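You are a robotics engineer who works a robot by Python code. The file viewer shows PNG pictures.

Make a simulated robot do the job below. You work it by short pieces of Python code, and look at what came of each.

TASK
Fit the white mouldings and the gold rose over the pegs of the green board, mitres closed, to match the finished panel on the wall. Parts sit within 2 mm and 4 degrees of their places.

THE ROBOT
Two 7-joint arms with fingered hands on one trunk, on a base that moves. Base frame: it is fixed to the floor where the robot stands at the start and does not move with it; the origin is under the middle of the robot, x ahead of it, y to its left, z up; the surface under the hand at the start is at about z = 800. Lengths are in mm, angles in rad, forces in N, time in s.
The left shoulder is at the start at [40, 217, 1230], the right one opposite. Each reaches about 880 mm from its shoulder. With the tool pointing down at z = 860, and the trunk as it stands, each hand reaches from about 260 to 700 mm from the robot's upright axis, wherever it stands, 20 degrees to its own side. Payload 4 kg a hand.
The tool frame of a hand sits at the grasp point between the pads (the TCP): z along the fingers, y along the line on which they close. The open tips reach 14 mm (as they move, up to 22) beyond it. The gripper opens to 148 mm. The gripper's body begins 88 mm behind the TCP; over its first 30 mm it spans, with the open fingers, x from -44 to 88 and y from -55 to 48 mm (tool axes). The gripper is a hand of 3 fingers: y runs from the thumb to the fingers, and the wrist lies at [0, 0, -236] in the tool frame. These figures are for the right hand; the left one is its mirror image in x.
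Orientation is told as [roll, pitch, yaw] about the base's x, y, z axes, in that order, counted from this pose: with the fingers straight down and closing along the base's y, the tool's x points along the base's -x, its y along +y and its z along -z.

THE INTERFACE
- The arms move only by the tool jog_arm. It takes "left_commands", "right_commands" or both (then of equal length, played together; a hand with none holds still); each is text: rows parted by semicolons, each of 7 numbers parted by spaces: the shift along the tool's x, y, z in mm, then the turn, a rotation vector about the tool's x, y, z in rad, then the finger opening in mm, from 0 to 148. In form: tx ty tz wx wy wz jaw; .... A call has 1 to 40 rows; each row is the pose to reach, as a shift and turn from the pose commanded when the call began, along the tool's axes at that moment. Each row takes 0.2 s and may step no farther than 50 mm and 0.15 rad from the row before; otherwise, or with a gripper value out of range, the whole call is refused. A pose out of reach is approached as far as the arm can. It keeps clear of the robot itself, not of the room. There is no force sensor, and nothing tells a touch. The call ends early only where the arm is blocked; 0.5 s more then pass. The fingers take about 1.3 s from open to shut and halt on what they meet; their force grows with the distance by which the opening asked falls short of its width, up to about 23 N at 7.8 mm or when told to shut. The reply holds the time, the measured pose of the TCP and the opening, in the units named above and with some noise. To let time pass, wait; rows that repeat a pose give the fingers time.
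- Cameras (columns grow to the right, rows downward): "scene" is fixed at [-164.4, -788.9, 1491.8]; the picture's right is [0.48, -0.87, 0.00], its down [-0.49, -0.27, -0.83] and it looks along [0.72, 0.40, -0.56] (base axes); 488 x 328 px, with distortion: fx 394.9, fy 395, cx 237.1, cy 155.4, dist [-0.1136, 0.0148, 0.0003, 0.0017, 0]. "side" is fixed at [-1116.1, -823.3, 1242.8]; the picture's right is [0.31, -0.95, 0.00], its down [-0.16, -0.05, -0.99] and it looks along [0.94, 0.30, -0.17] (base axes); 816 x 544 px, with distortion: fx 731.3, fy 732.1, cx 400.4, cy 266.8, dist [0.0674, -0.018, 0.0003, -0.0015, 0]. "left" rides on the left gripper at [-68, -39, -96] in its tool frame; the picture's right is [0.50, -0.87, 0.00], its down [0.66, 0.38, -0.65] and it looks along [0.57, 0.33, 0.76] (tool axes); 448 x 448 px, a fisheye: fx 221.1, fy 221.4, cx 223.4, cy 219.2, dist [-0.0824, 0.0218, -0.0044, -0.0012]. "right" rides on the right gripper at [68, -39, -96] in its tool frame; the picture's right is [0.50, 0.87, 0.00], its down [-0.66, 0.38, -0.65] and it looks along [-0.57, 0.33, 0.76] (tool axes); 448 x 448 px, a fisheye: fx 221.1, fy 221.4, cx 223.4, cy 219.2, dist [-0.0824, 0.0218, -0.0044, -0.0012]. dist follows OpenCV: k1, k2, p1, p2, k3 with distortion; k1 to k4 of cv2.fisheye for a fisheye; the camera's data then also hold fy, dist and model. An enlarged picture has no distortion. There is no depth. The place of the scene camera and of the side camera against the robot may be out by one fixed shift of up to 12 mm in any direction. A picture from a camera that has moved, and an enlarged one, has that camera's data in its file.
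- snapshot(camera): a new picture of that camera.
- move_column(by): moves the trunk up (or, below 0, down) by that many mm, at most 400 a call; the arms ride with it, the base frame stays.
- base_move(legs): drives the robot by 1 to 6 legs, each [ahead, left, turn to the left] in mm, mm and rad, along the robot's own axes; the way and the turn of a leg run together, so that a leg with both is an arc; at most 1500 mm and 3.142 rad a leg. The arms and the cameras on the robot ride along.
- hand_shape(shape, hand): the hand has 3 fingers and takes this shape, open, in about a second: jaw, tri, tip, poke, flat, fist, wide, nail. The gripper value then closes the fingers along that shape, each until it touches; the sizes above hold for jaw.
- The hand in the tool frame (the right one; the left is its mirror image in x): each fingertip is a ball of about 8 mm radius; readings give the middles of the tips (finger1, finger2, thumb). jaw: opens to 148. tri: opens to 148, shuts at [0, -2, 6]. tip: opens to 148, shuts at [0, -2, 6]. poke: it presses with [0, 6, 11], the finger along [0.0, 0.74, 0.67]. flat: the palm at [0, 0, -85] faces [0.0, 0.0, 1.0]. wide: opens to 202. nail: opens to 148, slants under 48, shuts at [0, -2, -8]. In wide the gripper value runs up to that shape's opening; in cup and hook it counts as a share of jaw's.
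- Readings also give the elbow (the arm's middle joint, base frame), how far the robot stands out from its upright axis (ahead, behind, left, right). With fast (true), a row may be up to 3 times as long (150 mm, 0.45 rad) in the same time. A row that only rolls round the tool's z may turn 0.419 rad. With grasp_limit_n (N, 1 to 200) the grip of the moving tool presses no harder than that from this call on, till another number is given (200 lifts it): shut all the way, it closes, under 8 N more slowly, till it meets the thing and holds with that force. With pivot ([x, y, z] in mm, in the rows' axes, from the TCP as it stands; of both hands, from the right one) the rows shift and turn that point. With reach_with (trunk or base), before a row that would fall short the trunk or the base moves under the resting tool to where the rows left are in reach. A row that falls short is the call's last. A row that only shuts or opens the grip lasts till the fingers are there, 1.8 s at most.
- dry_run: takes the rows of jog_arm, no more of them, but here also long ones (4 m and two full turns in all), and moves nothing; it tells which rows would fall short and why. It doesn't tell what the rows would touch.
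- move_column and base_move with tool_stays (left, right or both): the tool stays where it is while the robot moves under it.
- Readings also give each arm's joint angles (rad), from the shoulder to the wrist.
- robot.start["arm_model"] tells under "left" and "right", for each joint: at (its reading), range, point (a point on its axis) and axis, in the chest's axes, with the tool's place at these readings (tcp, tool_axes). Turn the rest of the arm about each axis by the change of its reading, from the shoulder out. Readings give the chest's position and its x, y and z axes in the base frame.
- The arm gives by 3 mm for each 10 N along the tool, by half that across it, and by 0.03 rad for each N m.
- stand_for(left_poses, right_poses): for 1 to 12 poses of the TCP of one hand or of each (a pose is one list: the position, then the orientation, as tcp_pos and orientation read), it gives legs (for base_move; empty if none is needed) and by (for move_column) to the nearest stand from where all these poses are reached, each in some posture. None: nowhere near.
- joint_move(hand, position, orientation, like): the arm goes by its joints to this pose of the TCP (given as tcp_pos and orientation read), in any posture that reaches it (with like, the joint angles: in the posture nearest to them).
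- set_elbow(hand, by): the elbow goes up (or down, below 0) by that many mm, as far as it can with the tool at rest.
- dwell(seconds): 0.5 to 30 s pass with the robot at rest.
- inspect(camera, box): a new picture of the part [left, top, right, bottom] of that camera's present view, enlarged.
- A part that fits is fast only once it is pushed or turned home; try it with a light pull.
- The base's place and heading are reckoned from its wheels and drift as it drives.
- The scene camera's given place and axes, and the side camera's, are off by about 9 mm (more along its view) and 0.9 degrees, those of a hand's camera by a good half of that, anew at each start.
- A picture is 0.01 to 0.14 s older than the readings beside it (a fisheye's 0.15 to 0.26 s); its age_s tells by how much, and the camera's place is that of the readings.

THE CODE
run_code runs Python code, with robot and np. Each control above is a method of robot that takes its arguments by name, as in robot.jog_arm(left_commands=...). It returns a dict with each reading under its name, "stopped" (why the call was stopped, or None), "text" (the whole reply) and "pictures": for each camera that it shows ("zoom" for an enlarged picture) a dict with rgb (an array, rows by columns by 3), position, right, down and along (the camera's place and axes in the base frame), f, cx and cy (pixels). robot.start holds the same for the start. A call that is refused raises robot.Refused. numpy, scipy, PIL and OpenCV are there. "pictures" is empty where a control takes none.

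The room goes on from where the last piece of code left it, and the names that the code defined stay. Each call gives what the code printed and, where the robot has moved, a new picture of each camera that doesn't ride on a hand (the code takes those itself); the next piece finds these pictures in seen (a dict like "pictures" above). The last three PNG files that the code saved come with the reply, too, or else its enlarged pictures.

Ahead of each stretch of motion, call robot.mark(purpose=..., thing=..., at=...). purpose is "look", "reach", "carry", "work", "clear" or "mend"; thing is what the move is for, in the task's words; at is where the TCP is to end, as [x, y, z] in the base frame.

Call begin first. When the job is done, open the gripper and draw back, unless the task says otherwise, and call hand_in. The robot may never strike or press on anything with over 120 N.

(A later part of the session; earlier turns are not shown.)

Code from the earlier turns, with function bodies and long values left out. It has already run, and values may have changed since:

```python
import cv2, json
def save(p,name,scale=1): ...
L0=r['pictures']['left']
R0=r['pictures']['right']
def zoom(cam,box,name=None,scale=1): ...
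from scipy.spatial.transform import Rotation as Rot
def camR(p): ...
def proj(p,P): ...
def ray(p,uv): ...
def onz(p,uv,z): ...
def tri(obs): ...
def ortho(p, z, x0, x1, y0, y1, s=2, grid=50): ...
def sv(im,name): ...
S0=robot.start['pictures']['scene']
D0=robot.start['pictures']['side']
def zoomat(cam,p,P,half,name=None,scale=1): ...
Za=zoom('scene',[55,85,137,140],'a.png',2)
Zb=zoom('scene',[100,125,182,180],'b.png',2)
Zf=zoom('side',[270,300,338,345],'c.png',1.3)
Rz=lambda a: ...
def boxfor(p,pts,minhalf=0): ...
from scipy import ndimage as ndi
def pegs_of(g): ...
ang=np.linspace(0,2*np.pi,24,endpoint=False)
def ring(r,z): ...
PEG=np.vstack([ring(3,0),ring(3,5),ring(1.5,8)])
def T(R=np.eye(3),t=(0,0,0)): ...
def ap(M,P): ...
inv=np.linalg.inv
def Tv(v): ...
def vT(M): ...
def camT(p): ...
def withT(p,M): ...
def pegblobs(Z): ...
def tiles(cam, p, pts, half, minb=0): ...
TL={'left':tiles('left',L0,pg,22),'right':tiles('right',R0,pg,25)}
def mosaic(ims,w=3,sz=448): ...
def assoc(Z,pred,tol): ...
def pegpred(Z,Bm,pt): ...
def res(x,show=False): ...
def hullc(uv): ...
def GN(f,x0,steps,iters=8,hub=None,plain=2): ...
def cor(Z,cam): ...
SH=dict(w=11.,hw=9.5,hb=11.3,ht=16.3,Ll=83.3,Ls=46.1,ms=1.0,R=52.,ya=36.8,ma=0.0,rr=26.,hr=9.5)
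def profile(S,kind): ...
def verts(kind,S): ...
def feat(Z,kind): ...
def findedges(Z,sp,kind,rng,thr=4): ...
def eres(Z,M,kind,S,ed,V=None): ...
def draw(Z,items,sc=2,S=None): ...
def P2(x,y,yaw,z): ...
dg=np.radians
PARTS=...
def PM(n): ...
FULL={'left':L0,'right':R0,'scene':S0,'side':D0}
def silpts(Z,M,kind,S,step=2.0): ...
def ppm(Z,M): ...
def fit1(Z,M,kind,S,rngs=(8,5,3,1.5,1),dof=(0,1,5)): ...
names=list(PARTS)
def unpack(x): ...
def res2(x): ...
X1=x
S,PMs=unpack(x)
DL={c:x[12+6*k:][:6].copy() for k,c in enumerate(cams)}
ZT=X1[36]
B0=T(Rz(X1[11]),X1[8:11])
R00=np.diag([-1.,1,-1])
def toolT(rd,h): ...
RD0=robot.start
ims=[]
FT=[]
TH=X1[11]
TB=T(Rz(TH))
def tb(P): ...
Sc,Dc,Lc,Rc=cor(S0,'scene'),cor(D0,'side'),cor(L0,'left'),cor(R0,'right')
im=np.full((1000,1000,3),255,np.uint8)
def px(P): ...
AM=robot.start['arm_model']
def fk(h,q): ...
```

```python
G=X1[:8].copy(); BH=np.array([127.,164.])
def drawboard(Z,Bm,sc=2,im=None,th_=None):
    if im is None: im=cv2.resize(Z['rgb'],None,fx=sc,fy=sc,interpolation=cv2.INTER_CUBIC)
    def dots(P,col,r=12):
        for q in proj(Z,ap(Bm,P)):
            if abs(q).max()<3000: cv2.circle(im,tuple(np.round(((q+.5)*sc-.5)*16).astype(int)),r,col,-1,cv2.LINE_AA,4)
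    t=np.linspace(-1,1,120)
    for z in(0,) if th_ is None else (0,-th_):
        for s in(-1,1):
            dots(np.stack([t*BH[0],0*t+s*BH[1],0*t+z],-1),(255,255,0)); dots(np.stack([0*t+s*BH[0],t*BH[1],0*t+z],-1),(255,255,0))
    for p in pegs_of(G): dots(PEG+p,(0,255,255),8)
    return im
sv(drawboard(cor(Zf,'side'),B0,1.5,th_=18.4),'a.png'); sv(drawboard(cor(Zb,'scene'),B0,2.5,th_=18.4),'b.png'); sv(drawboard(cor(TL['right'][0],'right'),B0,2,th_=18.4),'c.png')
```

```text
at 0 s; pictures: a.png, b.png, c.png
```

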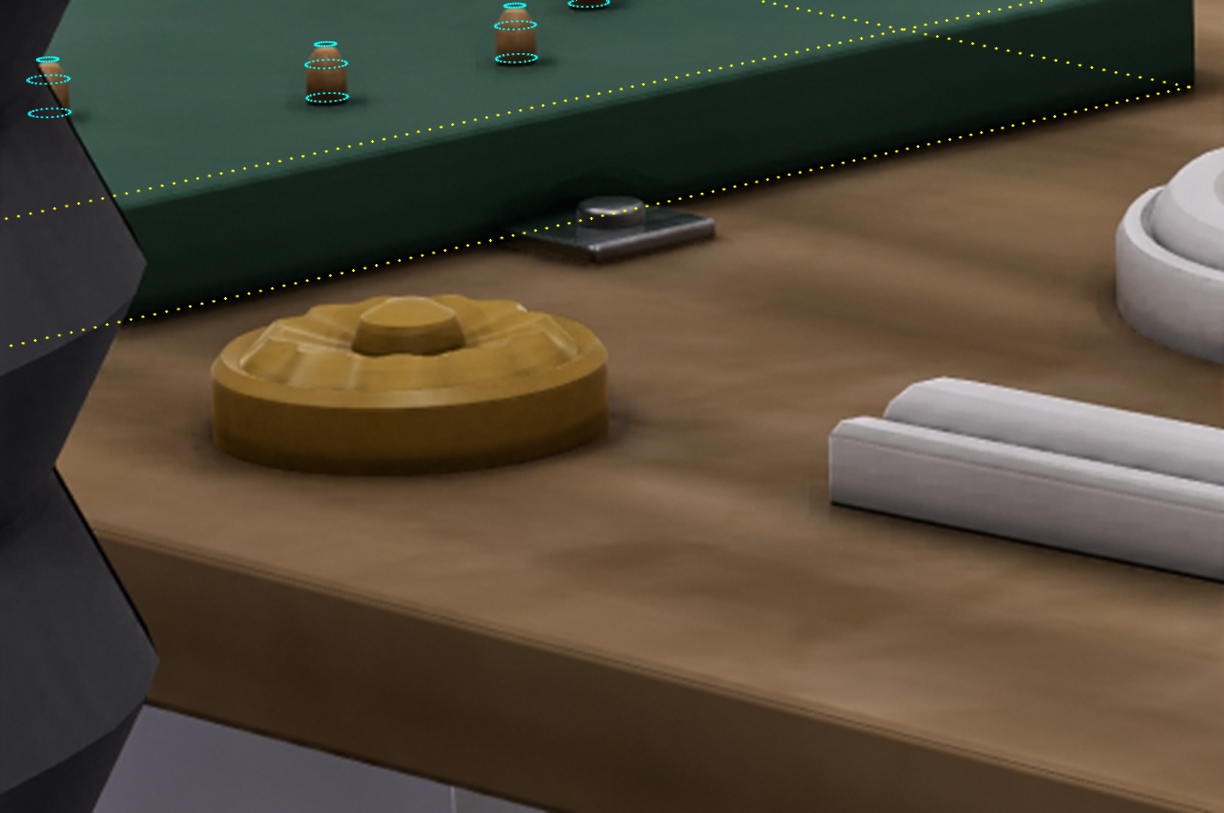

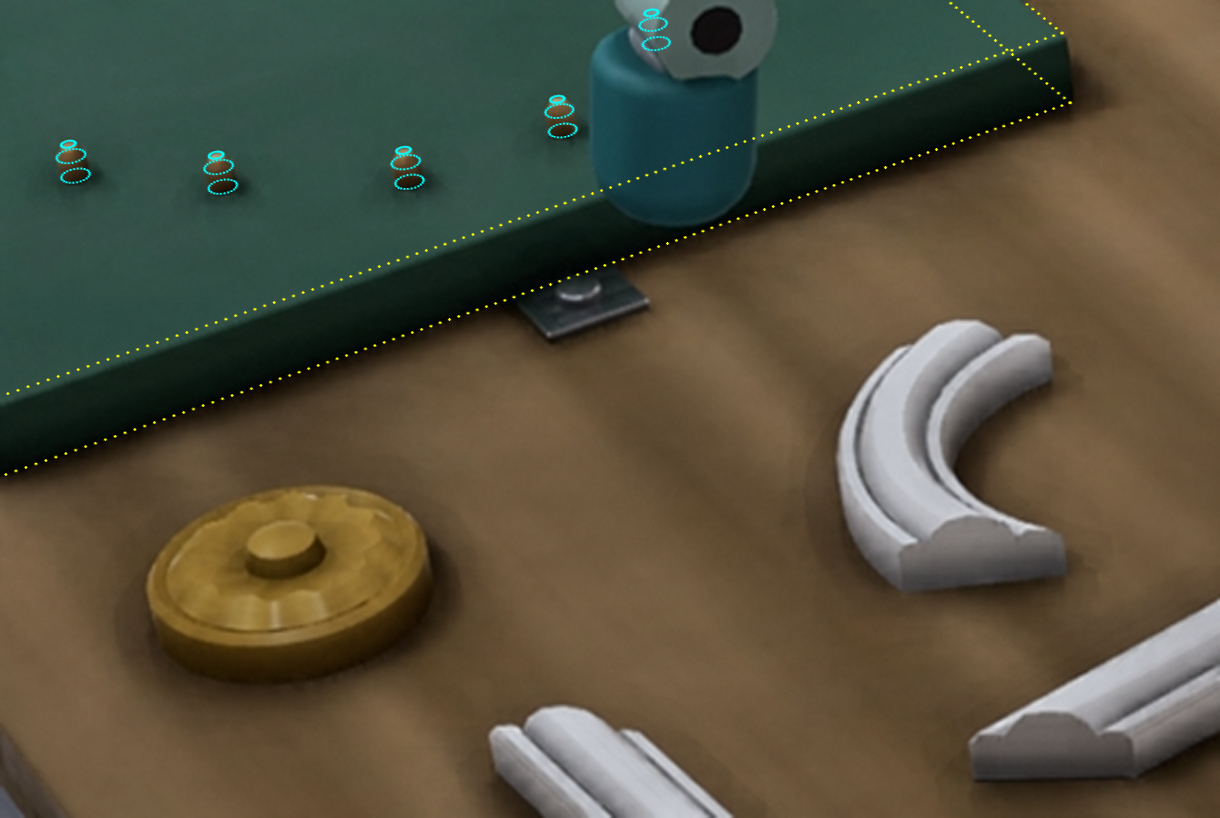

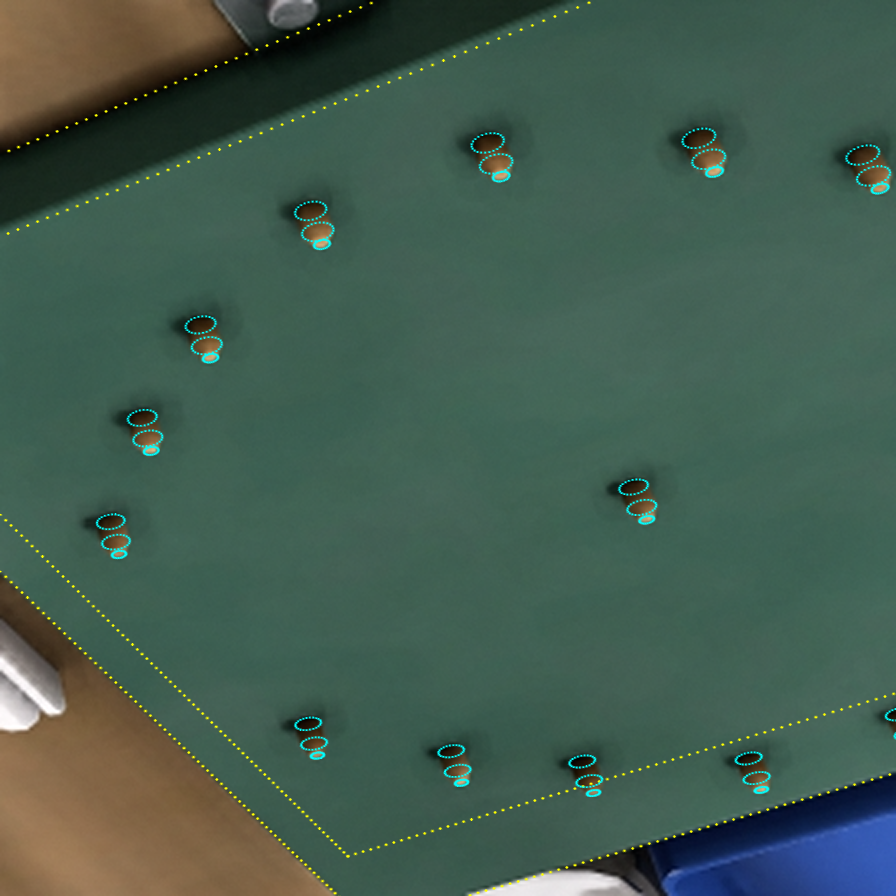

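```python
Zu=zoom('side',[440,370,700,544],'a.png',1.5)
Zv=zoom('scene',[60,200,250,328],'b.png',2)
def tw(P): return ap(TB,P)
im=cv2.resize(D0['rgb'],None,fx=2,fy=2,interpolation=cv2.INTER_CUBIC)
for u,v in((438,568),(888,568),(438,-250),(880,-250),(438,-520),(880,-410)):
    q=proj(Dc,tw([(u,v,z) for z in(0,400,770)]))*2
    cv2.polylines(im,[q.astype(np.int32)],False,(255,0,0),1); cv2.putText(im,f'{u},{v}',tuple(q[2].astype(int)),0,.5,(255,255,0))
sv(im,'c.png')
```

```text
at 0 s; pictures: a.png, b.png, c.png
```

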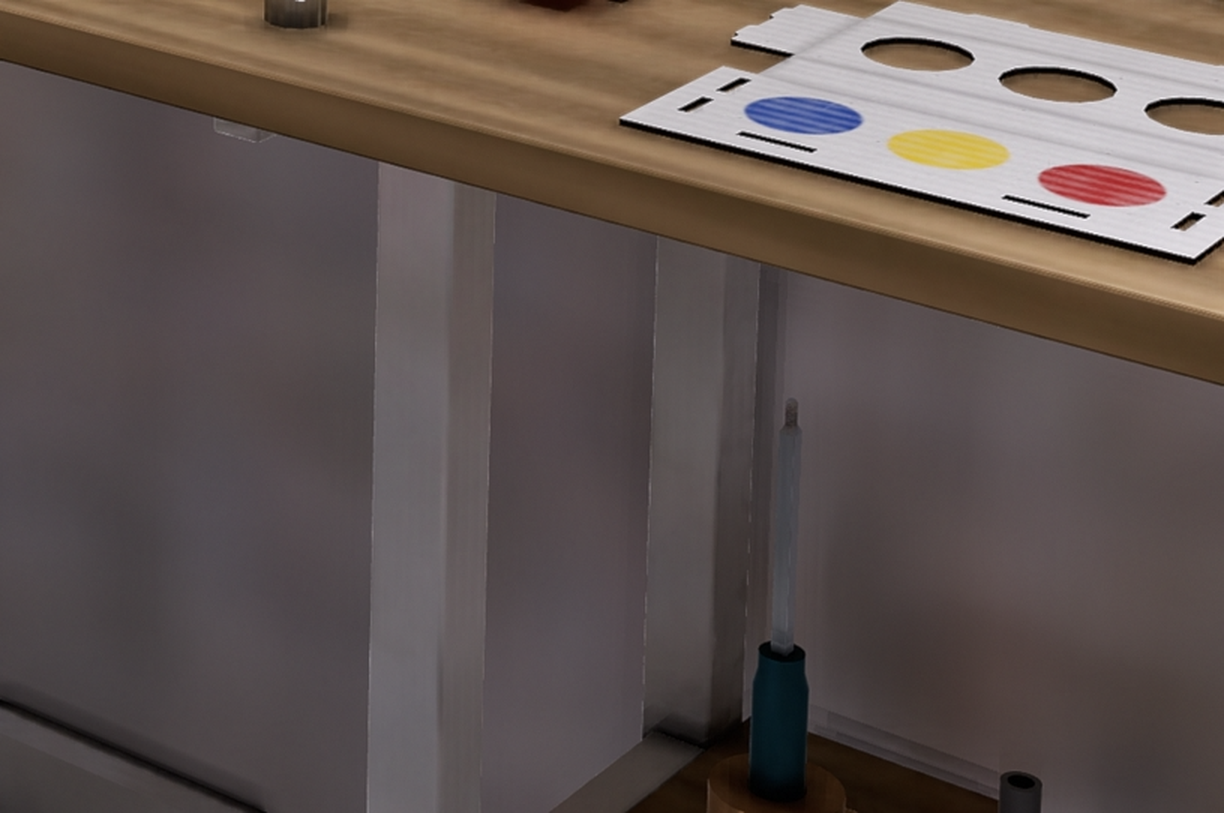

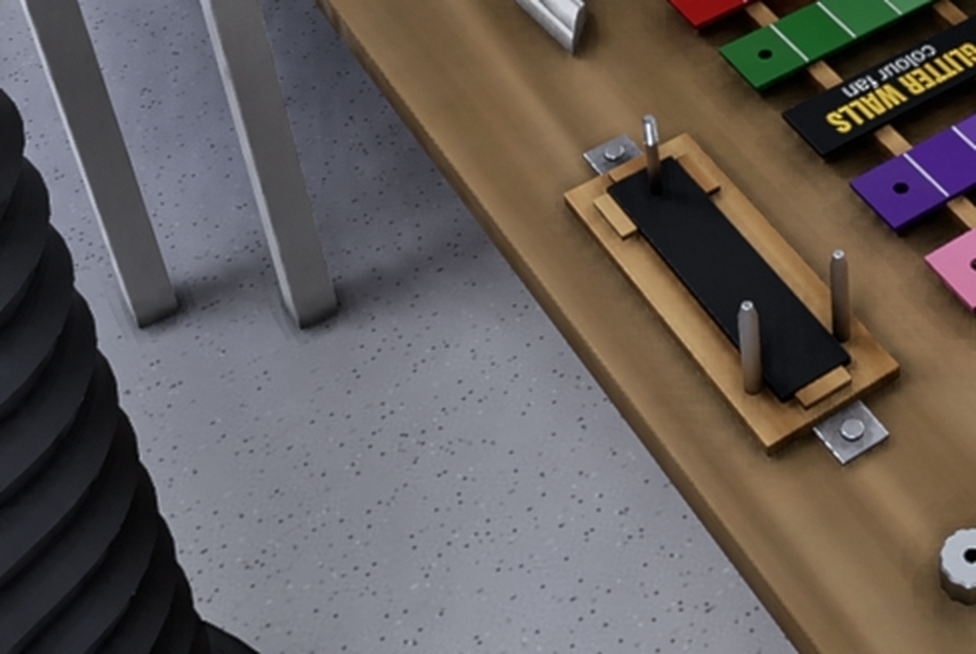

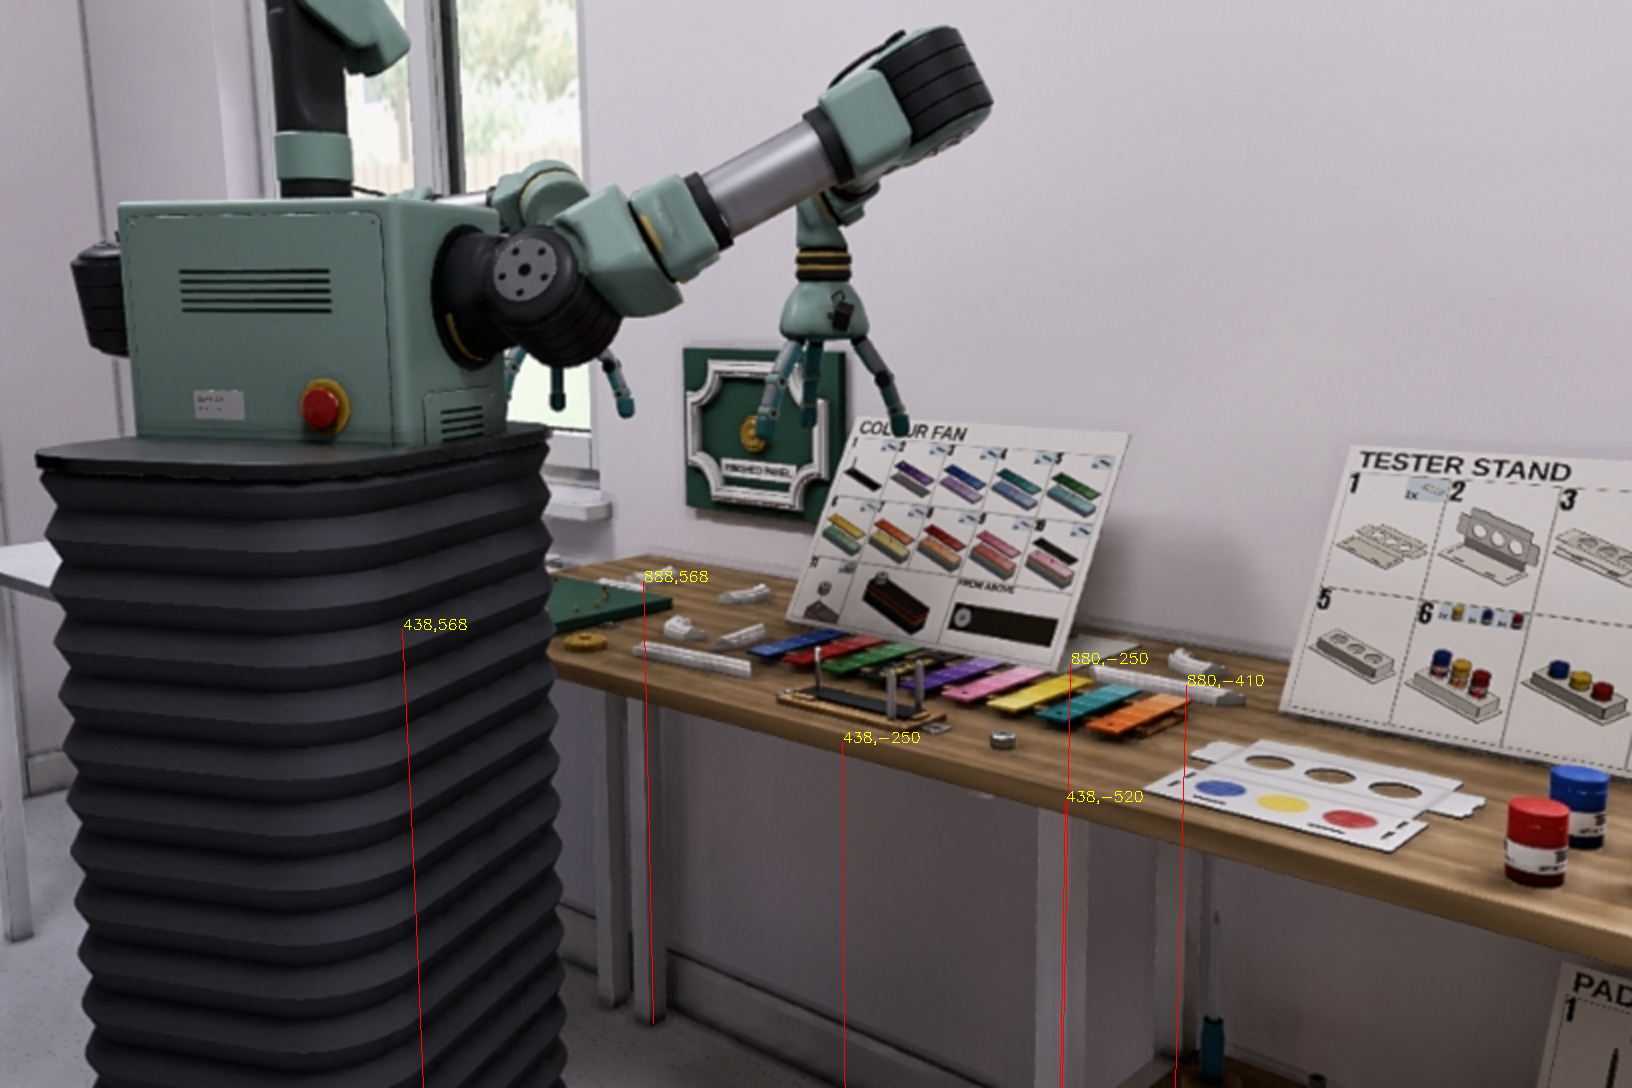

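```python
def brief(r):
    print('t',r['time_s'],'stopped',r['stopped'],'base',r.get('robot x, y, heading'),'chest',r.get('chest position'))
    for h in('left','right'):
        print(' ',h,'uv',tb(r[h+'_tcp_pos']),'rpy',r[h+'_orientation'],'psi_t',round(np.degrees(r[h+'_orientation'][2]-TH),1),'w',r[h+'_width'],'q',r[h+'_joint angles'],'elbow',np.round(tb(r[h+'_elbow'])))
def twistleg(d,a):
    if abs(a)<1e-6: return [float(d[0]),float(d[1]),0.]
    V=np.array([[np.sin(a),-(1-np.cos(a))],[1-np.cos(a),np.sin(a)]])/a; v=np.linalg.solve(V,d); return [float(v[0]),float(v[1]),float(a)]
goal=tw([175,-335,0]); mid=tw([50,-170,0])
leg1=twistleg(mid[:2],TH); leg2=[125.,-165.,0.]
print(leg1,leg2,goal)
robot.mark(purpose='reach',thing='long white moulding at the far right',at=[float(v) for v in tw([718,-458,815])])
r=robot.move_column(by=-125); brief(r)
r=robot.base_move(legs=[leg1,leg2]); brief(r); RD=r; print(r['text']); print(r['pictures'].keys())
```

```text
[13.269818720041176, -178.03658621651851, -0.42330956231967665] [125.0, -165.0, 0.0] [  21.942 -377.318    0.   ]
t 2.1 stopped None base [0.7, -0.8, 0.002] chest [4.2, -1.5, 1106.2]
  left uv [416.982 176.793 978.5  ] rpy [0.001, 0.004, 0.002] psi_t 24.4 w 148.1 q [1.761, 0.208, -1.468, 1.677, -2.079, 2.084, -0.787] elbow [ 253.  405. 1176.]
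  right uv [ 492.34 -176.21  971.1 ] rpy [0.001, -0.003, -0.002] psi_t 24.1 w 147.9 q [-0.454, 2.121, 0.471, 2.117, -1.614, 1.527, 1.866] elbow [ 354. -410. 1277.]
t 5.8 stopped None base [23.5, -372.9, -0.406] chest [27.0, -375.2, 1104.8]
  left uv [ 625.984 -330.423  976.8  ] rpy [-0.001, 0.003, -0.404] psi_t 1.1 w 148.1 q [1.759, 0.208, -1.47, 1.677, -2.08, 2.082, -0.785] elbow [ 567.  -56. 1177.]
  right uv [ 557.928 -682.561  970.3  ] rpy [0.001, -0.002, -0.407] psi_t 0.9 w 147.9 q [-0.457, 2.121, 0.471, 2.115, -1.616, 1.524, 1.866] elbow [ 339. -848. 1276.]
time_s: 5.8
left_tcp_pos: [435.0, -558.4, 976.8]
left_orientation: [-0.001, 0.003, -0.404]
left_width: 148.1
left_shape: jaw
left_fingertips: [[-71.3, 40.9, 6.5], [71.3, 41.4, 5.6], [0.1, -81.8, 5.4]]
left_joint angles: [1.759, 0.208, -1.47, 1.677, -2.08, 2.082, -0.785]
left_elbow: [494.2, -284.3, 1177.4]
right_tcp_pos: [228.3, -851.5, 970.3]
right_orientation: [0.001, -0.002, -0.407]
right_width: 147.9
right_shape: jaw
right_fingertips: [[71.3, 41.3, 6.5], [-71.2, 40.5, 6.1], [-0.4, -82.2, 6.2]]
right_joint angles: [-0.457, 2.121, 0.471, 2.115, -1.616, 1.524, 1.866]
right_elbow: [-39.4, -912.1, 1275.9]
trunk travel left (down, up): [-276.0, 230.0]
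robot x, y, heading: [23.5, -372.9, -0.406]
stands out: [547.0, 276.0, 318.0, 603.0]
chest position: [27.0, -375.2, 1104.8]
chest axes: [[0.9193, -0.3935, -0.0037], [0.3935, 0.9193, 0.0011], [0.003, -0.0025, 1.0]]
dict_keys([])
at 6 s; pictures: scene, side
```

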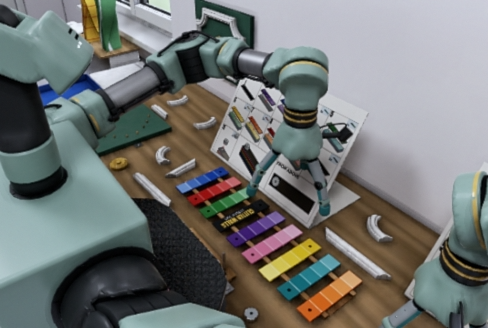

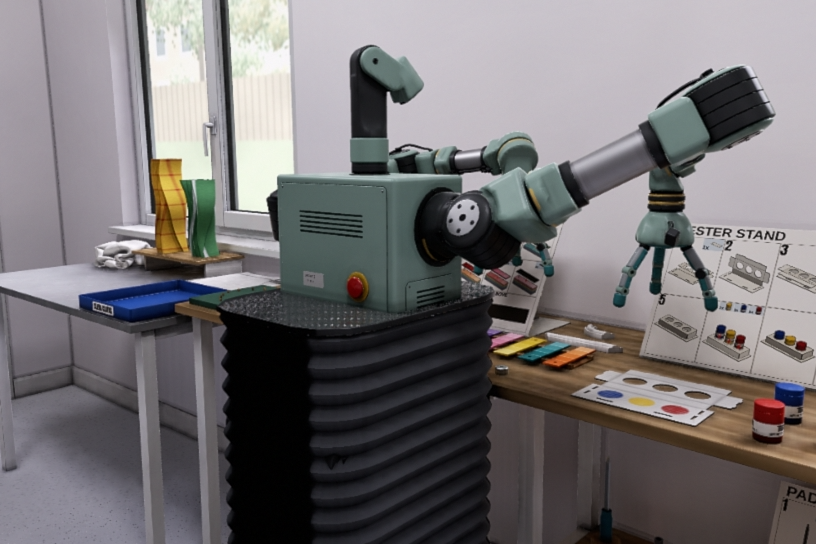

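```python
MOUNT={}
for h,sx in(('left',-1),('right',1)):
    al=np.array([-sx*0.5652,0.3263,0.7577]); al/=np.linalg.norm(al); rt=np.array([.5,sx*np.sqrt(.75),0]); dn=np.cross(al,rt)
    U,_,Vt=np.linalg.svd(np.array([rt,dn,al]).T); MOUNT[h]=T(U@Vt,[sx*68.0,-39.3,-96.5])
A_st=[np.eye(4)]   # world <- odometry frame, per stand
VIEWS=[]
def camW(v,p=None): return A_st[v['stand']]@v['nom']@Tv(DL[v['h']])
def visible(p,P,lim=200):
    uv=proj(p,P); return (np.hypot(uv[...,0]-223.4,uv[...,1]-219.2)<lim)
def newview(h,rd):
    p=robot.snapshot(camera=h)['pictures'][h]
    v=dict(h=h,full=p,nom=camT(p),stand=len(A_st)-1,rd=rd,tool=toolT(rd,h),Z=[]); v['cam']=camW(v); return v
def shoot(v,pts,margin=8,maxpx=130):
    # enlarged pictures that cover the points (world)
    p=withT(v['full'],v['cam']); pts=np.asarray(pts).reshape(-1,3); pts=pts[visible(p,pts,215)]
    if len(pts)==0: return []
    uv=proj(p,pts); ext=uv.max(0)-uv.min(0); k=np.maximum(1,np.ceil(ext/maxpx)).astype(int); out=[]
    cell=np.minimum(((uv-uv.min(0))/(ext+1e-6)*k).astype(int),k-1)
    for c in sorted(set(map(tuple,cell))):
        u=uv[(cell==c).all(1)]; b=[int(max(0,u[:,0].min()-margin)),int(max(0,u[:,1].min()-margin)),int(min(448,u[:,0].max()+margin)),int(min(448,u[:,1].max()+margin))]
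        Z=zoom(v['h'],b); v['Z'].append(Z); out.append(Z)
    return out
def ppts(M,kind): return ap(M,verts(kind,SH)[[0,2,7,13,15] if kind!='rose' else [0,1]]).reshape(-1,3)
def coarse(Zs,cam,M,kind,rg=18,stp=1.5):
    best=(-1e9,0,0); data=[]
    for Z in Zs:
        Zq=withT(Z,cam); sp=silpts(Zq,M,kind,SH,3.)
        if sp is None or len(sp['I'])<5: continue
        Vf=verts(kind,SH).reshape(-1,3); data.append((Zq,ap(M,Vf[sp['I']]*(1-sp['t'])+Vf[sp['J']]*sp['t']),sp['n']*max(1.5,1.0*ppm(Zq,M)),feat(Z,kind)))
    for dx in np.arange(-rg,rg+.1,stp):
        for dy in np.arange(-rg,rg+.1,stp):
            s=0
            for Zq,P,n,f in data:
                q=proj(Zq,P+[dx,dy,0]); g=lambda q: ndi.map_coordinates(f,[q[:,1],q[:,0]],order=0,mode='nearest')
                s+=np.clip(g(q-n)-g(q+n),-40,40).sum()
            if s>best[0]: best=(s,dx,dy)
    return np.array(best[1:])
def showview(v,items,name,w=3,sz=448,board=False):
    ims=[]
    for Z in [v['full']]+v['Z']:
        Zq=withT(Z,v['cam']); im=draw(Zq,items,2)
        if board: drawboard(Zq,B0,2,im)
        ims.append(im)
    sv(mosaic(ims,w,sz),name)
A_st.append(np.eye(4))
vl=newview('left',RD); vr=newview('right',RD)
for v in(vl,vr):
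    print(vT(inv(v['tool']@MOUNT[v['h']])@v['nom']))
    for n in('longB','arcD'): shoot(v,ppts(PM(n),PARTS[n][0]),14)
    print([coarse(v['Z'],v['cam'],PM(n),PARTS[n][0]) for n in('longB','arcD')])
showview(vl,[(PM(n),PARTS[n][0]) for n in('longB','arcD')],'a.png'); showview(vr,[(PM(n),PARTS[n][0]) for n in('longB','arcD')],'b.png')
```

```text
[ 1.351 -0.191 -1.305 -0.003 -0.001 -0.002]
[array([ 7.5, 16.5]), array([-18., -18.])]
[-0.06  -2.337 -0.668 -0.001  0.002 -0.002]
[array([0., 9.]), array([ 6., 18.])]
at 6 s; pictures: a.png, b.png
```

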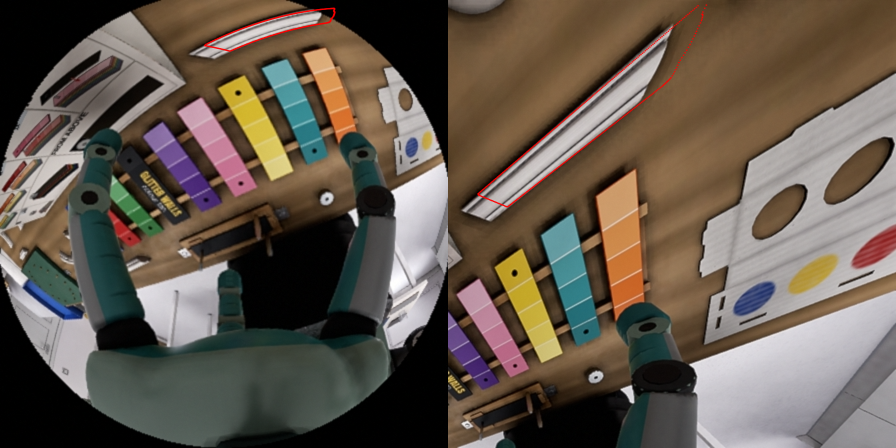

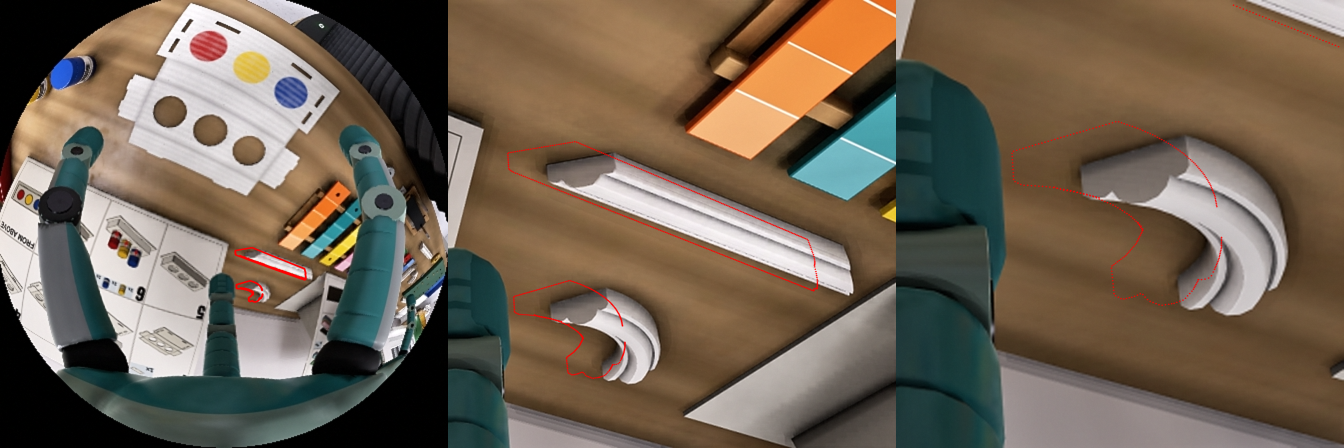

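```python
p=robot.snapshot(camera='right')['pictures']['right']; print(p['position'],vr['full']['position'],p['age_s'],np.abs(p['rgb'].astype(float)-vr['full']['rgb']).mean())
def pegobs(v,cam,Bm,tolmm=3,skip=()):
    out=[]; pp=pegs_of(G)
    for Z in v['Z']:
        Zq=withT(Z,cam)
        if '_b' not in Z: Z['_b']=pegblobs(Z)
        bl=Z['_b']
        if len(bl)==0: continue
        for i,pt in enumerate(pp):
            if i in skip: continue
            c0=proj(Zq,ap(Bm,pt+[0,0,4]))
            if not(-30<c0[0]<480 and -30<c0[1]<480): continue
            c,a=pegpred(Zq,Bm,pt); k=np.sqrt(a/45); d=np.linalg.norm(bl[:,:2]-c,axis=1); j=d.argmin()
            if d[j]<tolmm*k and 0.8<bl[j,2]/a<1.25: out.append((Z,i,bl[j,:2],k))
    return out
def edgeobs(v,cam,items,rg):
    out=[]
    for Z in v['Z']:
        Zq=withT(Z,cam)
        for key,M,kind in items:
            sp=silpts(Zq,M,kind,SH)
            if sp is None or len(sp['I'])<4: continue
            Vf=verts(kind,SH).reshape(-1,3); P=Vf[sp['I']]*(1-sp['t'])+Vf[sp['J']]*sp['t']
            k=float(np.median(Z['f']/((ap(M,P)-Zq['position'])@cam[:3,2])))
            ed=findedges(Zq,sp,kind,max(2,rg*k))
            if len(ed['I'])<4: continue
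            ed['P']=Vf[ed['I']]*(1-ed['t'])+Vf[ed['J']]*ed['t']; ed['k']=k; out.append((Z,key,ed))
    return out
def pin(Z,X): return X[:,:2]/X[:,2:]*Z['f']+[Z['cx'],Z['cy']]
def eres2(Z,Mc,ed,sig=0.25): return ((pin(Z,ap(Mc,ed['P']))-ed['e'])*ed['n']).sum(1)/max(sig*ed['k'],0.8)
def pres2(Z,Mc,i,b,k): return (hullc(pin(Z,ap(Mc,PEG+pegs_of(G)[i])))[0]-b)/max(0.3,0.08*k)
def fitcam(v,names_,rngs=(5,3,1.5,.8),pegs=False,sp=5.,sr=.005,skip=()):
    items=[(n,POSE[n],PARTS[n][0]) for n in names_]; c0=v['cam'].copy(); x=np.zeros(6)
    for rg in rngs:
        cam=c0@Tv(x); eo=edgeobs(v,cam,items,rg); po=pegobs(v,cam,B0,max(2*rg,1.5),skip) if pegs else []
        def f(x):
            Ci=inv(c0@Tv(x)); s=max(1,rg/1.5)
            return np.concatenate([eres2(Z,Ci@POSE[n],ed)/s for Z,n,ed in eo]+[pres2(Z,Ci@B0,i,b,k)/s for Z,i,b,k in po]+[x[:3]/sp,x[3:]/sr])
        x,sd,r=GN(f,x,[.02]*3+[1e-4]*3,iters=6,hub=1.5,plain=0)
    v['cam']=c0@Tv(x); v['eo']=eo; v['po']=po
    return sd,np.median(abs(r)),sum(len(e[2]['I']) for e in eo),len(po)
POSE={n:PM(n) for n in names}
A_st[1]=T(t=[-7,-17,0])
for v in(vl,vr):
    v['cam']=camW(v); print(fitcam(v,['longB','arcD'])); D=v['cam']@inv(v['nom']@Tv(DL[v['h']])); print(vT(D),ap(D,v['nom'][:3,3])-v['nom'][:3,3])
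showview(vl,[(PM(n),PARTS[n][0]) for n in('longB','arcD')],'a.png'); showview(vr,[(PM(n),PARTS[n][0]) for n in('longB','arcD')],'b.png')
```

```text
[ 147.9 -861.  1065.6] [ 147.9 -861.  1065.6] 0.202 2.5486371306335034
(array([1.48 , 0.946, 1.832, 0.007, 0.003, 0.004]), np.float64(0.17024900337179447), 223, 0)
[-7.421  2.699 18.872  0.02   0.011 -0.014] [ -4.953 -24.999   1.195]
(array([0.455, 0.261, 0.379, 0.001, 0.001, 0.001]), np.float64(0.35099755362415486), 476, 0)
[ 8.737 -8.873  1.601  0.003 -0.001 -0.017] [ -7.701 -14.397  -0.724]
at 6 s; pictures: a.png, b.png
```

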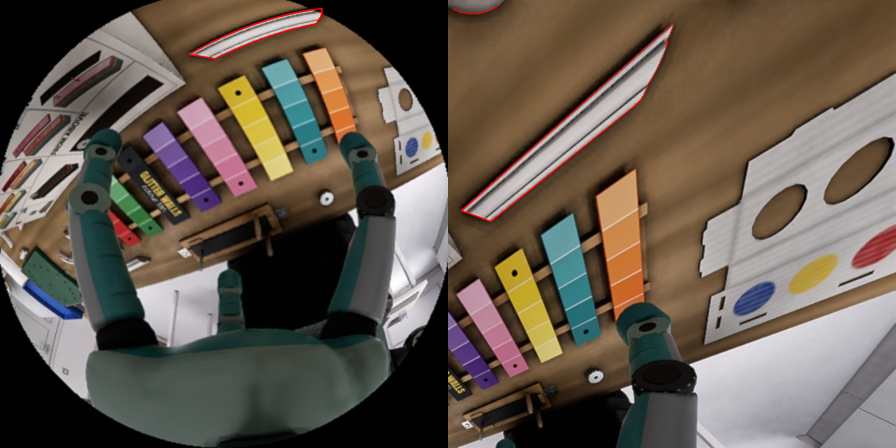

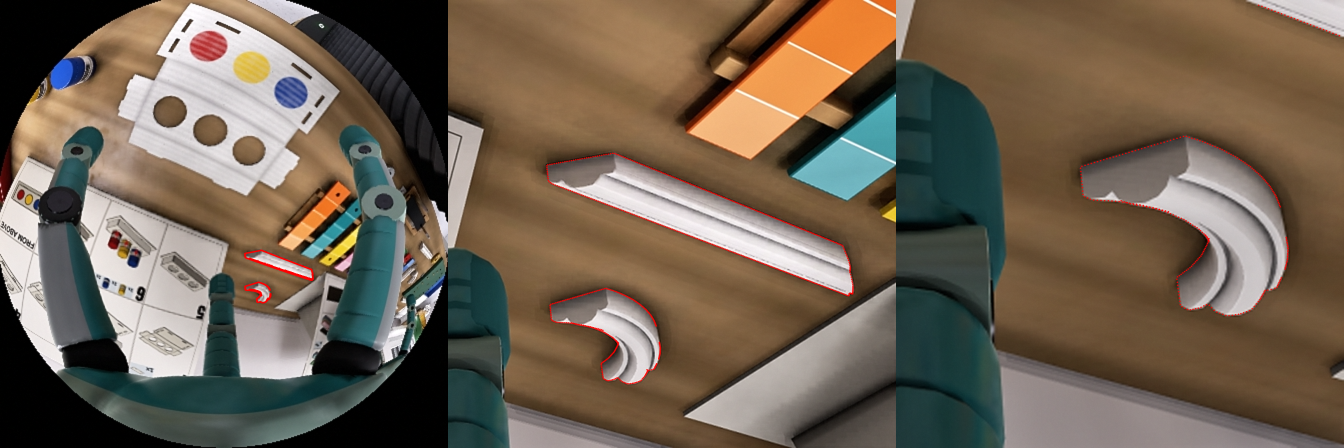

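```python
def GN(f,x0,steps,iters=8,hub=None,plain=2,nprior=0):
    global LASTCOV
    x=np.array(x0,float); steps=np.asarray(steps,float)
    for it in range(iters):
        r=f(x); J=np.array([(f(x+e)-r) for e in np.diag(steps)]).T
        w=np.ones_like(r)
        if hub and it>=plain:
            w=np.sqrt(1/(1+(r/hub)**2))
            if nprior: w[-nprior:]=1
        Jw=J*w[:,None]; H=Jw.T@Jw
        dx=np.linalg.solve(H+1e-9*np.eye(len(x)),-Jw.T@(r*w)); x+=dx*steps
        if abs(dx).max()<0.05 and it>=plain: break
    LASTCOV=np.linalg.inv(H+1e-9*np.eye(len(x)))*np.outer(steps,steps)
    return x,np.sqrt(np.diag(LASTCOV)),f(x)
def keep(v,infl=4):
    v['cov']=LASTCOV[:6,:6]*infl; VIEWS.append(v)
for h,p in(('left',L0),('right',R0)):
    VIEWS.append(dict(h=h,nom=camT(p),stand=0,cam=camT(p)@Tv(DL[h]),cov=np.diag([.4,.4,.4,.0007,.0007,.0007])**2))
for v in(vl,vr): fitcam(v,['longB','arcD'],rngs=(.8,),sp=20,sr=.03); keep(v)
ZPRI=[3.0,1.5]
def handeye(show=True):
    ns=len(A_st); Ls=[np.linalg.inv(np.linalg.cholesky(v['cov']+np.diag([.5,.5,.5,.0015,.0015,.0015])**2)) for v in VIEWS]
    def mk(x): return [P2(x[13+3*s],x[14+3*s],x[15+3*s],x[12]) for s in range(ns)]
    def raw(x):
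        A=mk(x); return [vT(inv(v['cam'])@A[v['stand']]@v['nom']@Tv(x[:6] if v['h']=='left' else x[6:12])) for v in VIEWS]
    sg=np.array([4,4,4,.006,.006,.006])
    def f(x): return np.concatenate([L@e for L,e in zip(Ls,raw(x))]+[x[:6]/sg,x[6:12]/sg,[(x[12]-ZPRI[0])/ZPRI[1]],x[13:]/np.tile([100,100,.1],ns)])
    x0=np.r_[DL['left'],DL['right'],A_st[-1][2,3],np.concatenate([[A[0,3],A[1,3],np.arctan2(A[1,0],A[0,0])] for A in A_st])]
    x,sd,r=GN(f,x0,np.r_[np.tile([.02]*3+[1e-4]*3,2),.02,np.tile([.02,.02,1e-4],ns)],hub=2.5,nprior=13+3*ns)
    DL['left'],DL['right']=x[:6].copy(),x[6:12].copy(); A_st[:]=mk(x)
    if show:
        for h,k in(('left',0),('right',6)): print(h,'d',x[k:k+6],'in tool',MOUNT[h][:3,:3]@x[k:k+3],'sd',sd[k:k+3])
        print('zoff',x[12],sd[12],'stands',x[13:].reshape(-1,3)[-1])
        for v,e in list(zip(VIEWS,raw(x)))[-4:]: print('  ',v['h'],v['stand'],e[:3],e[3:]*1000)
handeye()
# ---- motion
def toolW(u,v,z,psi):  # table coordinates, psi in degrees
    return T(Rz(TH+dg(psi))@R00,tw([u,v,z]))
def nowW(h,rd=None): return A_st[-1]@toolT(rd or RD,h)
def uvp(M): p=tb(M[:3,3]); return np.r_[p,np.degrees(np.arctan2(-M[1,0],-M[0,0])-TH)]
PSI={'left':0.,'right':0.}
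def cur(h):
    c=uvp(nowW(h)); c[3]+=360*np.round((PSI[h]-c[3])/360); return c
def curve(wps,blend=35.):
    # wps rows: u v z psi jaw ; corners rounded
    W=np.array(wps,float); pts=[W[0]]
    for i in range(1,len(W)-1):
        a,b,c=W[i-1],W[i],W[i+1]; la=max(np.linalg.norm((b-a)[:3]),1e-6); lc=max(np.linalg.norm((c-b)[:3]),1e-6)
        p0=b+(a-b)*min(.5,blend/la); p1=b+(c-b)*min(.5,blend/lc)
        for t in np.linspace(0,1,9): pts.append((1-t)**2*p0+2*t*(1-t)*b+t*t*p1)
    pts.append(W[-1]); return np.array(pts)
def timed(pts,vmax=40,wmax=7.6,n=None,ease=(2.5,3.5)):
    d=np.diff(pts,axis=0); s=np.r_[0,np.cumsum(np.maximum(np.maximum(np.linalg.norm(d[:,:3],axis=1)/vmax,abs(d[:,3])/wmax),1e-6))]
    N=max(2,int(np.ceil(s[-1]+sum(ease)/2))) if n is None else n
    tt=np.linspace(0,N,N*20+1); e0,e1=[min(e,N/2) for e in ease]; sp=np.minimum(1,np.minimum(tt/e0,(N-tt)/e1)); c=np.r_[0,np.cumsum((sp[1:]+sp[:-1])/2)]; c=c/c[-1]*s[-1]
    return np.stack([np.interp(c[20::20],s,pts[:,k]) for k in range(5)],-1)
def rowsfor(h,traj,base=None,tilt=True):
    M0=nowW(h) if base is None else base; rows=[]; c0=uvp(M0); E=inv(toolW(*c0))@M0; ev=vT(E)
    for k,w in enumerate(traj):
        fr=1-(k+1)/len(traj) if tilt else 1
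        rows.append(np.r_[vT(inv(M0)@toolW(*w[:4])@Tv(ev*fr)),w[4]])
    rows=np.array(rows)
    for k in range(1,len(rows)):   # keep rotation vectors continuous past half a turn
        a=np.linalg.norm(rows[k,3:6])
        if np.linalg.norm(rows[k,3:6]-rows[k-1,3:6])>2 and a>0: rows[k,3:6]*=(a-2*np.pi)/a
    return rows
def txt(rows): return '; '.join(' '.join(f'{x:.2f}' if i in(0,1,2,6) else f'{x:.5f}' for i,x in enumerate(r)) for r in rows)
JAW={'left':148.,'right':148.}
def plan(vmax=40,**hw):
    P={h:curve([np.r_[cur(h),JAW[h]]]+[np.array(w,float) for w in wps]) for h,wps in hw.items()}
    n=max(len(timed(p,vmax)) for p in P.values()); TR={h:timed(p,vmax,n=n) for h,p in P.items()}
    return TR
def dry(TR):
    r=robot.dry_run(**{h+'_commands':txt(rowsfor(h,t)) for h,t in TR.items()}); print(len(list(TR.values())[0]),'rows:',r['text']); return r
def go(TR,**kw):
    global RD
    r=robot.jog_arm(**{h+'_commands':txt(rowsfor(h,t)) for h,t in TR.items()},**kw); RD=r
    for h,t in TR.items(): PSI[h]=t[-1,3]; JAW[h]=t[-1,4]
    rep(r)
    for h,t in TR.items(): print('  miss',h,cur(h)-t[-1,:4])
    return r
def rep(r):
    print('t',r['time_s'],'stopped',r['stopped'],'chest z',r['chest position'][2])
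    for h in('left','right'): print(' ',h,cur(h),'rp',r[h+'_orientation'][:2],'w',r[h+'_width'],'q',r[h+'_joint angles'],'elbow',np.round(tb(ap(A_st[-1],r[h+'_elbow']))),'tips',r[h+'_fingertips'])
def graspW(n,side=1,M=None,dz=14.5,off=None):
    # side 1: thumb on the outer side.  returns u v z psi
    M=POSE[n] if M is None else M; k=PARTS[n][0]; o={'arc':4.4,'long':6.5,'short':6.5,'rose':0}[k] if off is None else off
    p=tb(ap(M,[-o*side,0,dz])); return np.r_[p,np.degrees(np.arctan2(M[1,0],M[0,0])-TH)+90*side]
g=graspW('longB'); print(g,cur('left'))
TR=plan(left=[[g[0]-10,g[1],g[2]+100,g[3]-12,56],[g[0],g[1],g[2]+45,g[3],54]]); dry(TR)
dry(plan(left=[[g[0]-10,g[1],g[2]+100,g[3]-12,56],[*g,54]]))
g2=graspW('arcD'); print(g2); dry(plan(right=[[700,-520,950,40,60],[g2[0],g2[1],900,g2[3],54],[*g2,54]]));
```

```text
left d [-0.396  5.377 -4.228  0.004 -0.004 -0.001] in tool [ 0.941  1.    -6.713] sd [2.849 2.422 2.215]
right d [-1.48  -2.727  3.591 -0.002  0.004  0.004] in tool [-0.98  -1.143  4.501] sd [2.939 2.36  2.166]
zoff 3.313458048313033 1.3276619496784845 stands [  5.358 -11.62   -0.017]
   left 0 [0.544 0.075 0.464] [-1.624  1.366  0.925]
   right 0 [-0.045  0.489  0.409] [-0.375 -0.216  1.291]
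   left 1 [-5.22   4.747  8.783] [35.009  8.264 10.979]
   right 1 [ 0.295  0.002 -0.975] [ 1.21  -0.892 -1.93 ]
[ 718.176 -457.829  817.533   90.   ] [ 630.033 -349.231  980.113    0.149]
15 rows: every row is in reach
left fingertips at the last pose, as now bent (base frame): [[464.0, -612.0, 855.0], [408.0, -742.0, 855.0], [549.0, -725.0, 855.0]]
16 rows: every row is in reach
left fingertips at the last pose, as now bent (base frame): [[464.0, -612.0, 810.0], [408.0, -742.0, 810.0], [549.0, -725.0, 810.0]]
[ 819.031 -433.834  817.533   58.33 ]
15 rows: right hand would fall short: row 8, 9, 10, 11, 12, 13, 14, 15 (row 8: joint 1, 2 at its end (1 is at the shoulder); short by 30.0 mm and 0.07 rad; another posture of the arm reaches the last pose; with reach_with the robot looks for a place from which the rows are in reach)
right fingertips at the last pose, as now bent (base frame): [[492.0, -718.0, 809.0], [609.0, -636.0, 809.0], [621.0, -777.0, 809.0]]
at 6 s; pictures: scene, side
```

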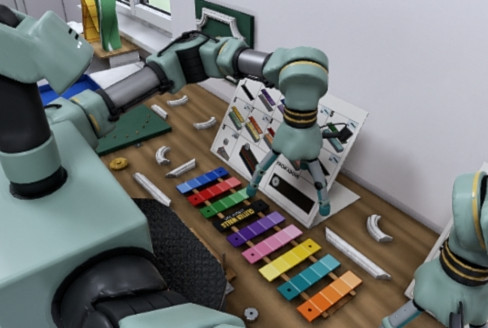

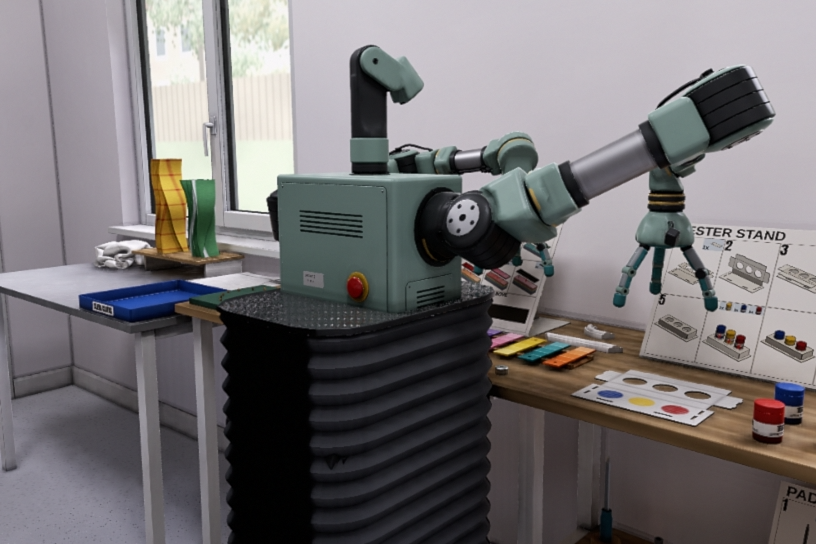

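```python
def chestW(rd=None):
    rd=rd or RD; U,_,Vt=np.linalg.svd(np.array(rd['chest axes']).T); return A_st[-1]@T(U@Vt,rd['chest position'])
def ik(h,Mc,q0,it=60):
    q=np.array(q0,float); rg=np.array(AM[h]['range'])
    for i in range(it):
        M,p,a=fk(h,q); e=np.r_[(Mc[:3,3]-M[:3,3])/300,Rot.from_matrix(Mc[:3,:3]@M[:3,:3].T).as_rotvec()]
        if np.linalg.norm(e)<1e-4: return q,True
        J=np.vstack([np.cross(a,M[:3,3]-p).T/300,a.T]); dq=J.T@np.linalg.solve(J@J.T+1e-3*np.eye(6),e); dq*=min(1,.4/abs(dq).max())
        q=np.clip(q+dq,rg[:,0]+.03,rg[:,1]-.03)
    return q,False
C=chestW(); rng=np.random.default_rng(0); rgR=np.array(AM['right']['range']); q_now=np.array(RD['right_joint angles'])
def sols(h,Mw,n=150,C=None):
    C=chestW() if C is None else C; rg=np.array(AM[h]['range']); out=[]
    for i in range(n):
        q,ok=ik(h,inv(C)@Mw,rng.uniform(rg[:,0],rg[:,1]))
        if ok: out.append(q)
    return out
def jpath(h,q0,q1,n=15):
    C=chestW(); o=[]
    for t in np.linspace(0,1,n):
        M,p,a=fk(h,q0+(q1-q0)*t); M=C@M; o.append(np.r_[tb(M[:3,3]),np.degrees(np.arccos(-M[2,2])),tb(ap(C,p[3]))])
    return np.array(o)
print('grasp postures'); 
for q in sorted(sols('right',toolW(*g2),80),key=lambda q:(np.sign(q[5]),q[2]))[::3]: print(q,np.round(tb(ap(C,fk('right',q)[1][3]))))
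Mh=toolW(640,-600,985,45); SS=sols('right',Mh,300); out=[]
for q in SS:
    if q[1]>1.4: continue
    P=jpath('right',q_now,q); a,b=P[0,:3],P[-1,:3]; t=np.clip((P[:,:3]-a)@(b-a)/((b-a)@(b-a)),0,1); dev=np.linalg.norm(P[:,:3]-a-t[:,None]*(b-a),axis=1).max()
    out.append((dev,P[:,2].min(),P[:,0].max(),P[:,3].max(),q,P[-1,4:]))
for o in sorted(out,key=lambda o:o[0])[:14]: print(np.round(o[:4]),o[4],np.round(o[5]))
```

```text
grasp postures
[ 1.739  0.035 -2.402  0.81   2.702 -1.356 -1.67 ] [ 583. -548. 1148.]
[ 1.377  0.135 -1.277  0.811  1.905 -1.991 -1.292] [ 579. -577. 1047.]
[ 1.752  0.021 -2.455  0.811 -1.139  1.334  0.694] [ 582. -544. 1152.]
[ 1.517  0.148 -1.684  0.811 -2.06   1.74   0.683] [ 583. -580. 1086.]
[ 1.396  0.141 -1.333  0.811 -2.481  1.956  0.561] [ 580. -578. 1052.]
[ 1.376  0.135 -1.274  0.811 -2.554  1.993  0.534] [ 579. -577. 1047.]
[ 1.325  0.116 -1.118  0.811 -2.752  2.09   0.453] [ 577. -571. 1033.]
[ 1.306  0.105 -1.057  0.811 -2.832  2.128  0.418] [ 575. -568. 1027.]
[ 1.187 -0.002 -0.609  0.811  2.832  2.383  0.108] [ 566. -538.  995.]
[ 1.124 -0.254  0.116  0.811  1.927  2.503 -0.333] [ 551. -468.  983.]
[ 1.127 -0.275  0.176  0.811  1.872  2.488 -0.351] [ 550. -462.  984.]
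[ 80. 901. 640.  31.] [ 2.165  0.814 -2.061  1.86  -1.725  1.718  1.182] [ 451. -803. 1249.]
[ 82. 900. 640.  32.] [ 2.201  0.8   -2.118  1.86  -1.683  1.672  1.188] [ 449. -800. 1258.]
[ 82. 902. 640.  30.] [ 2.116  0.83  -1.987  1.86  -1.778  1.778  1.172] [ 453. -807. 1237.]
[ 83. 903. 640.  29.] [ 2.081  0.84  -1.935  1.86  -1.815  1.819  1.164] [ 455. -809. 1229.]
[ 87. 905. 640.  26.] [ 1.969  0.861 -1.772  1.86  -1.931  1.95   1.129] [ 461. -814. 1205.]
[ 88. 906. 640.  25.] [ 1.937  0.865 -1.726  1.86  -1.964  1.988  1.116] [ 463. -815. 1198.]
[ 88. 898. 640.  35.] [ 2.275  0.763 -2.236  1.86  -1.594  1.575  1.194] [ 444. -792. 1277.]
[ 88. 906. 640.  25.] [ 1.922  0.867 -1.703  1.86  -1.98   2.006  1.11 ] [ 464. -815. 1195.]
[ 89. 907. 640.  24.] [ 1.889  0.869 -1.657  1.86  -2.014  2.045  1.096] [ 465. -816. 1188.]
[ 90. 907. 640.  23.] [ 1.859  0.87  -1.613  1.86  -2.047  2.081  1.081] [ 467. -816. 1182.]
[ 91. 908. 640.  23.] [ 1.837  0.87  -1.582  1.86  -2.071  2.108  1.07 ] [ 468. -816. 1177.]
[ 91. 908. 640.  23.] [ 1.828  0.871 -1.569  1.86  -2.081  2.119  1.065] [ 469. -816. 1175.]
[ 92. 908. 640.  22.] [ 1.801  0.87  -1.531  1.86  -2.112  2.153  1.05 ] [ 470. -816. 1169.]
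[ 94. 896. 640.  37.] [ 2.33   0.729 -2.328  1.86  -1.519  1.498  1.193] [ 441. -783. 1292.]
at 6 s; pictures: none, as the robot has not moved
```

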